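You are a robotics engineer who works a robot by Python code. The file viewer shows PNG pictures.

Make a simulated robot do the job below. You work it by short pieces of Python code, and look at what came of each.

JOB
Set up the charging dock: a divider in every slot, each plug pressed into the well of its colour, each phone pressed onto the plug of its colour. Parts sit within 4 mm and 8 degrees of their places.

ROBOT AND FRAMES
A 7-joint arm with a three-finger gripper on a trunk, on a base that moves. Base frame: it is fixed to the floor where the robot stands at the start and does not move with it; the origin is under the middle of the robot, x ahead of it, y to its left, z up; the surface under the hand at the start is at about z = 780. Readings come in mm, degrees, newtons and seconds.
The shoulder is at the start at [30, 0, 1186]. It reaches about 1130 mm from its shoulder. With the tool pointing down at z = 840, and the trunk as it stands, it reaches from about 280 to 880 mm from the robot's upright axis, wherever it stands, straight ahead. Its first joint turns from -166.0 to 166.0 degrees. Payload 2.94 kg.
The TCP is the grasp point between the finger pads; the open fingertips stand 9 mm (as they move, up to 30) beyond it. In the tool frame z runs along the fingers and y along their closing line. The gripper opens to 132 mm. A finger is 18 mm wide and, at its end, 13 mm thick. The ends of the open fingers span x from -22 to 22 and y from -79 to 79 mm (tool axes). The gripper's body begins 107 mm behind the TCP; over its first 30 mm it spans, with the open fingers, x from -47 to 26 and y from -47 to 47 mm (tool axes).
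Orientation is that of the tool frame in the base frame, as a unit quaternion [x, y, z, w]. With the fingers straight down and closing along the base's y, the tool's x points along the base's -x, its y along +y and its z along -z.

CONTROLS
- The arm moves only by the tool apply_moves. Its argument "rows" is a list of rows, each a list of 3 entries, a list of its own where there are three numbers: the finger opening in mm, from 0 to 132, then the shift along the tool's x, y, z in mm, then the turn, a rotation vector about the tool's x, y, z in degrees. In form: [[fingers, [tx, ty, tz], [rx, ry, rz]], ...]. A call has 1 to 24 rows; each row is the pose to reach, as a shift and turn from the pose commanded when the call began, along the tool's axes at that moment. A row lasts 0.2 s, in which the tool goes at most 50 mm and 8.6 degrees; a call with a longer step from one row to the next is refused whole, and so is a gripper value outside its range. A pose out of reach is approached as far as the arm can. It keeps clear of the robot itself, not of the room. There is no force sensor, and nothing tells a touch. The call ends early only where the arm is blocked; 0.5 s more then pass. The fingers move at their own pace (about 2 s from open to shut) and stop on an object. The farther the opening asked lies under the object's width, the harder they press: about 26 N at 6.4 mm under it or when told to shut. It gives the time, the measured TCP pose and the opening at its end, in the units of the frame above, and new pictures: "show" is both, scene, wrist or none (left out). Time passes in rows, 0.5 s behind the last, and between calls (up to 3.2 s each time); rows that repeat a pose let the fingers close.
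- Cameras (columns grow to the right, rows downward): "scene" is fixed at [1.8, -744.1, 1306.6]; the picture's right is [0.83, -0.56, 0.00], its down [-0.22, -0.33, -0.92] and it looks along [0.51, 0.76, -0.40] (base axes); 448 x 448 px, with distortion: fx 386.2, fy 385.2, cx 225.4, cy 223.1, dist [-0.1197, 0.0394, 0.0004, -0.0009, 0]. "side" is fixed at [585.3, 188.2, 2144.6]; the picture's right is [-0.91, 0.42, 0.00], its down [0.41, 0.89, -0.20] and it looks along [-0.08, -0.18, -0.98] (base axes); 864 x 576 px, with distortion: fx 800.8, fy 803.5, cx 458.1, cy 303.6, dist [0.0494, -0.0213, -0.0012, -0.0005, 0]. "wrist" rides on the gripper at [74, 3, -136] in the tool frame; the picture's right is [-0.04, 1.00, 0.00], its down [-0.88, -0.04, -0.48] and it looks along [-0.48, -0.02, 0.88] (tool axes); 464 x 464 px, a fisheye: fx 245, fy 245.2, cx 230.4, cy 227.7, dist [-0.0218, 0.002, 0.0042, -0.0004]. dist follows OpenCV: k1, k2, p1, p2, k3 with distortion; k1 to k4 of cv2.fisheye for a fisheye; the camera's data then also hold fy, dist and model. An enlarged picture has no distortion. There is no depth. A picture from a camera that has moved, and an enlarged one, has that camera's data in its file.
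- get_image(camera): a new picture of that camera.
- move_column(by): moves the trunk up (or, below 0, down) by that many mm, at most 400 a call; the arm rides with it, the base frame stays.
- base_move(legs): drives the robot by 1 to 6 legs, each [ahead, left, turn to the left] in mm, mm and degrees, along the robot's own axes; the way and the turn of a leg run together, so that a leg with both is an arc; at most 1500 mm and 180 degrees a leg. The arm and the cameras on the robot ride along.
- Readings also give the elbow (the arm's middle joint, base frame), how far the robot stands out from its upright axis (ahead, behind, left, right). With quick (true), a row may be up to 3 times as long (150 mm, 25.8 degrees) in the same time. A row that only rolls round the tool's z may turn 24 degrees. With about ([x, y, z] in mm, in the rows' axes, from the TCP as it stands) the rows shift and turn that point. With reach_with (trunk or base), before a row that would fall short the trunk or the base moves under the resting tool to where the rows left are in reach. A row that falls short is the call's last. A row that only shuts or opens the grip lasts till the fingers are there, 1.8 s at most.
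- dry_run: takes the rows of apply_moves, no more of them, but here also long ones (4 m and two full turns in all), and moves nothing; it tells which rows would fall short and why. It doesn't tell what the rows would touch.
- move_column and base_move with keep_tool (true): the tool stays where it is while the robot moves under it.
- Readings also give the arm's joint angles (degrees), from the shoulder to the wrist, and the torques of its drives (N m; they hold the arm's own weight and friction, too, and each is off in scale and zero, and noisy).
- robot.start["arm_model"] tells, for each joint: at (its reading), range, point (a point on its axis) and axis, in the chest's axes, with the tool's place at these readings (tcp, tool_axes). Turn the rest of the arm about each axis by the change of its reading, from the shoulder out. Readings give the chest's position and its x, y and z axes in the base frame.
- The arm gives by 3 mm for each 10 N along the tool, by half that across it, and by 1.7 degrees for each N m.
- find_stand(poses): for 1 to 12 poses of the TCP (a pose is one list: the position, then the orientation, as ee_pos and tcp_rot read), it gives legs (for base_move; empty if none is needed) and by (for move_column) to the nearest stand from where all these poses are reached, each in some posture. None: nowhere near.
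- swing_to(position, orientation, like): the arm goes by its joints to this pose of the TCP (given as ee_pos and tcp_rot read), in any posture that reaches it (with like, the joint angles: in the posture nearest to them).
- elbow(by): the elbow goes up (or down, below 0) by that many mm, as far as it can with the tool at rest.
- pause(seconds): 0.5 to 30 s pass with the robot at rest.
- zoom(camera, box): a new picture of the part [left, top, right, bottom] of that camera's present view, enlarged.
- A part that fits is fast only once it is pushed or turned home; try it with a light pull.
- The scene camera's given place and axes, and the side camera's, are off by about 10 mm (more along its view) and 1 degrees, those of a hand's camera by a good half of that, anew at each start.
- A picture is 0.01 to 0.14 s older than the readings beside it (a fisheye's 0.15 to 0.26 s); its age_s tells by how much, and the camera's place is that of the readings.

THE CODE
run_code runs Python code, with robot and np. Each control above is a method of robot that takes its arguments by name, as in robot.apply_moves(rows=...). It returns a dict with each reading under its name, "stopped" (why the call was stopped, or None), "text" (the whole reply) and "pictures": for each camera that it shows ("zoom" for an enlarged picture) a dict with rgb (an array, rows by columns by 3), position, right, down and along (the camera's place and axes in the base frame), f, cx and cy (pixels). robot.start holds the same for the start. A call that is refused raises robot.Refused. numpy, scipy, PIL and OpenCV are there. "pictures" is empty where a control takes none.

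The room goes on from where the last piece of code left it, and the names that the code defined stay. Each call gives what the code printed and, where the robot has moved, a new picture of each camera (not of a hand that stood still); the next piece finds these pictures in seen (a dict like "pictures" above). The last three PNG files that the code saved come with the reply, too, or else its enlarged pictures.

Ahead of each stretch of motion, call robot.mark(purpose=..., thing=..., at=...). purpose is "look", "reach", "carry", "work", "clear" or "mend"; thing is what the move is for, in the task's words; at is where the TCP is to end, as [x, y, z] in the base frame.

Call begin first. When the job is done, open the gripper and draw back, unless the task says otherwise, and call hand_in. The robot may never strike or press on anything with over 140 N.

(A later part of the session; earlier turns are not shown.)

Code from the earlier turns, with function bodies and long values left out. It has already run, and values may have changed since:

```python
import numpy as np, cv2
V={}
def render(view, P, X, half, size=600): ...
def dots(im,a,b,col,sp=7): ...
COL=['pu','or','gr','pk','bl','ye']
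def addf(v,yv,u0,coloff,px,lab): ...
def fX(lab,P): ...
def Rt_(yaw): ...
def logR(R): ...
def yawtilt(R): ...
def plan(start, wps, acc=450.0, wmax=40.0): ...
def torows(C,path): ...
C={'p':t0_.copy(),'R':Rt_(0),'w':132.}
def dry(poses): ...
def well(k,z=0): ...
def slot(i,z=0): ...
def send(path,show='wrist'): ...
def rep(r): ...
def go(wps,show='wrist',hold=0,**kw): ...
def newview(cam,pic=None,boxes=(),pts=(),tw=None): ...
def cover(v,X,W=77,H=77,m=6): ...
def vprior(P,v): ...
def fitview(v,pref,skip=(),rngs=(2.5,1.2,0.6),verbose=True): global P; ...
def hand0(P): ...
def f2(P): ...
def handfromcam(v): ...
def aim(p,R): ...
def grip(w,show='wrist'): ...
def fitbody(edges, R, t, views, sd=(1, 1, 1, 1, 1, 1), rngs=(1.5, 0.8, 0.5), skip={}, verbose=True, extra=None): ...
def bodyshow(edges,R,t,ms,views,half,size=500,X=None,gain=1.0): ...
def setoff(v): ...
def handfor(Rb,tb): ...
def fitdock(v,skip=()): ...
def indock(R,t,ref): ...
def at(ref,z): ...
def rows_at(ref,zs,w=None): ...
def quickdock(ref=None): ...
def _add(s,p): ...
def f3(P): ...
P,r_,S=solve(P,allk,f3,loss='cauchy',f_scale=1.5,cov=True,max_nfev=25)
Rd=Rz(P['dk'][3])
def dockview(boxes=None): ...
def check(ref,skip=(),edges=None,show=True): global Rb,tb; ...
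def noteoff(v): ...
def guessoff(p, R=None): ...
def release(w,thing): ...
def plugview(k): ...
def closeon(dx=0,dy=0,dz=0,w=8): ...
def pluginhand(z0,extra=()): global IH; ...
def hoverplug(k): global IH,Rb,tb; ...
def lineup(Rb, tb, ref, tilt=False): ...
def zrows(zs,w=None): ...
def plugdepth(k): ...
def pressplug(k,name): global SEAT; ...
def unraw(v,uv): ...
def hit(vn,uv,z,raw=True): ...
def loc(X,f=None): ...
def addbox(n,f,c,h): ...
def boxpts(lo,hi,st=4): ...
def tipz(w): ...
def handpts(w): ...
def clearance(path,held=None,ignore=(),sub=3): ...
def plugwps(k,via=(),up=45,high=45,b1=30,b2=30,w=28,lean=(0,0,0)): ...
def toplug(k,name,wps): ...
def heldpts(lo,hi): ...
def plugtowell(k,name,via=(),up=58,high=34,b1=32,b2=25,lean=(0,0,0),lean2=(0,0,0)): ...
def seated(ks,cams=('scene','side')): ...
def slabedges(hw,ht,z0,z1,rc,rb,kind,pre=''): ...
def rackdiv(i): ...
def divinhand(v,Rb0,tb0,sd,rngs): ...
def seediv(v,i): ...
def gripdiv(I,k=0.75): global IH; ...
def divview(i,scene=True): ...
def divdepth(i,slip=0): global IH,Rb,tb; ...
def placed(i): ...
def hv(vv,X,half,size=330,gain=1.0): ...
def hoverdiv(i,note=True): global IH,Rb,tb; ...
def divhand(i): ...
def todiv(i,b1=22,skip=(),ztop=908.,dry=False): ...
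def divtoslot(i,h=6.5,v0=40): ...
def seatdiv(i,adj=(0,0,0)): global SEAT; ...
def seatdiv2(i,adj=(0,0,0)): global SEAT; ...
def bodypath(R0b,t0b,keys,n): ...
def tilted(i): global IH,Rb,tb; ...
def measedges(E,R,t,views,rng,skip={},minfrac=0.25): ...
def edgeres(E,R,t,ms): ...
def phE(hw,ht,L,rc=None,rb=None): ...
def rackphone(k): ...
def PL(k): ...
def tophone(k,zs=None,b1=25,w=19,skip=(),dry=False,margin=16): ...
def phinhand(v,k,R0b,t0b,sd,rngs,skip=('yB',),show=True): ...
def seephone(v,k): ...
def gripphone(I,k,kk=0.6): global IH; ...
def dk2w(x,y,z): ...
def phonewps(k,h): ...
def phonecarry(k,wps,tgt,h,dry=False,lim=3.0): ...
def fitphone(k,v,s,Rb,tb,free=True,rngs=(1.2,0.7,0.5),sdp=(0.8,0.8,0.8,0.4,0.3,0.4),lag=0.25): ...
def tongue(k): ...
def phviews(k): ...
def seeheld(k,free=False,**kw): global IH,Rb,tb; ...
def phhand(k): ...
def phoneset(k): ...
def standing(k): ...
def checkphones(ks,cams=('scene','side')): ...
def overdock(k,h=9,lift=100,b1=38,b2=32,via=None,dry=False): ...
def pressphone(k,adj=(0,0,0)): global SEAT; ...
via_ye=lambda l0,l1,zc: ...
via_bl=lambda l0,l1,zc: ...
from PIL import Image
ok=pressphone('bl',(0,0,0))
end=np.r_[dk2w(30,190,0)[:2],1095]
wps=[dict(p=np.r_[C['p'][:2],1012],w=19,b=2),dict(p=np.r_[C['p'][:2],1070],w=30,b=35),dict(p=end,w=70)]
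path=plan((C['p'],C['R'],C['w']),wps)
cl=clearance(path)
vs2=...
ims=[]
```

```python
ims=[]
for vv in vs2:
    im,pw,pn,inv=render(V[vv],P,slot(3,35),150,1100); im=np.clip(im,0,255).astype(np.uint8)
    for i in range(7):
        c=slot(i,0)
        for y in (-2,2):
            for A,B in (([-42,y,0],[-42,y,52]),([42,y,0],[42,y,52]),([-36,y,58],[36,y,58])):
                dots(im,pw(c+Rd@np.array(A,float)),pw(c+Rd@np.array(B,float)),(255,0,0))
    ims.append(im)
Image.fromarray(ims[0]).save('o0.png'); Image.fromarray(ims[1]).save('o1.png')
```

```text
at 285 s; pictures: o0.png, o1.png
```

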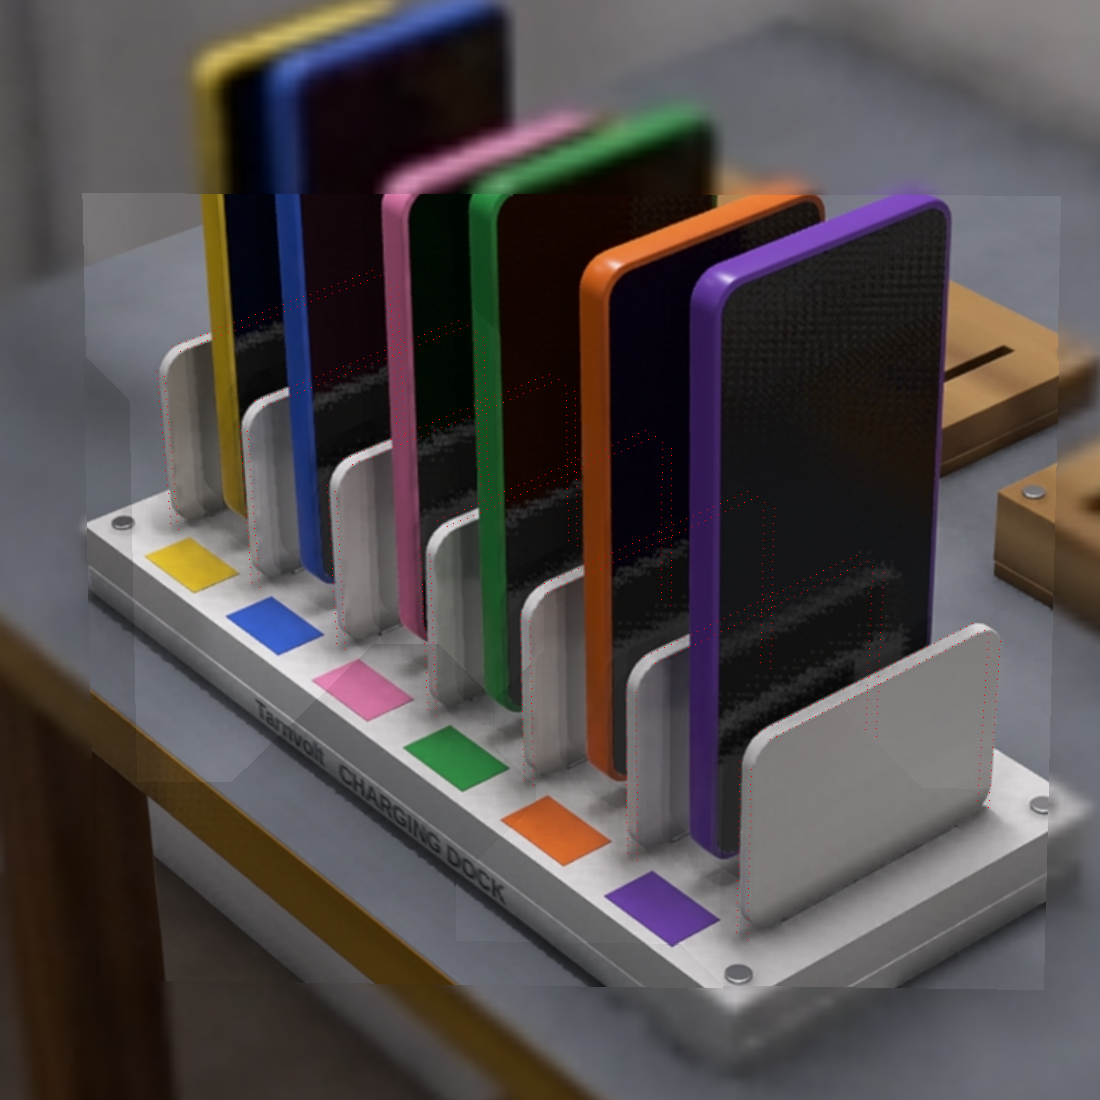

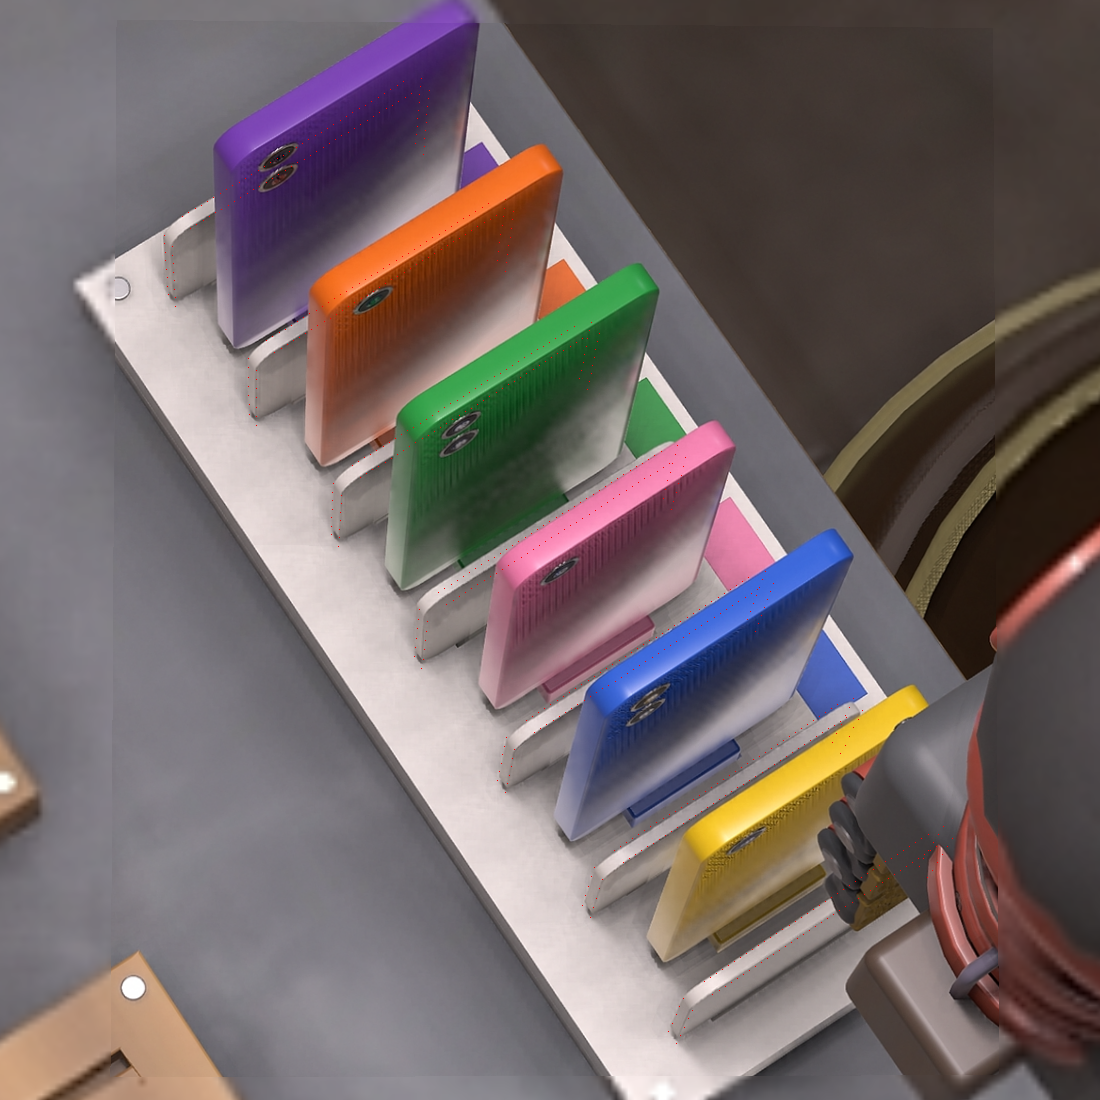

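Request:
hand_in()

```text
Handed in.
```

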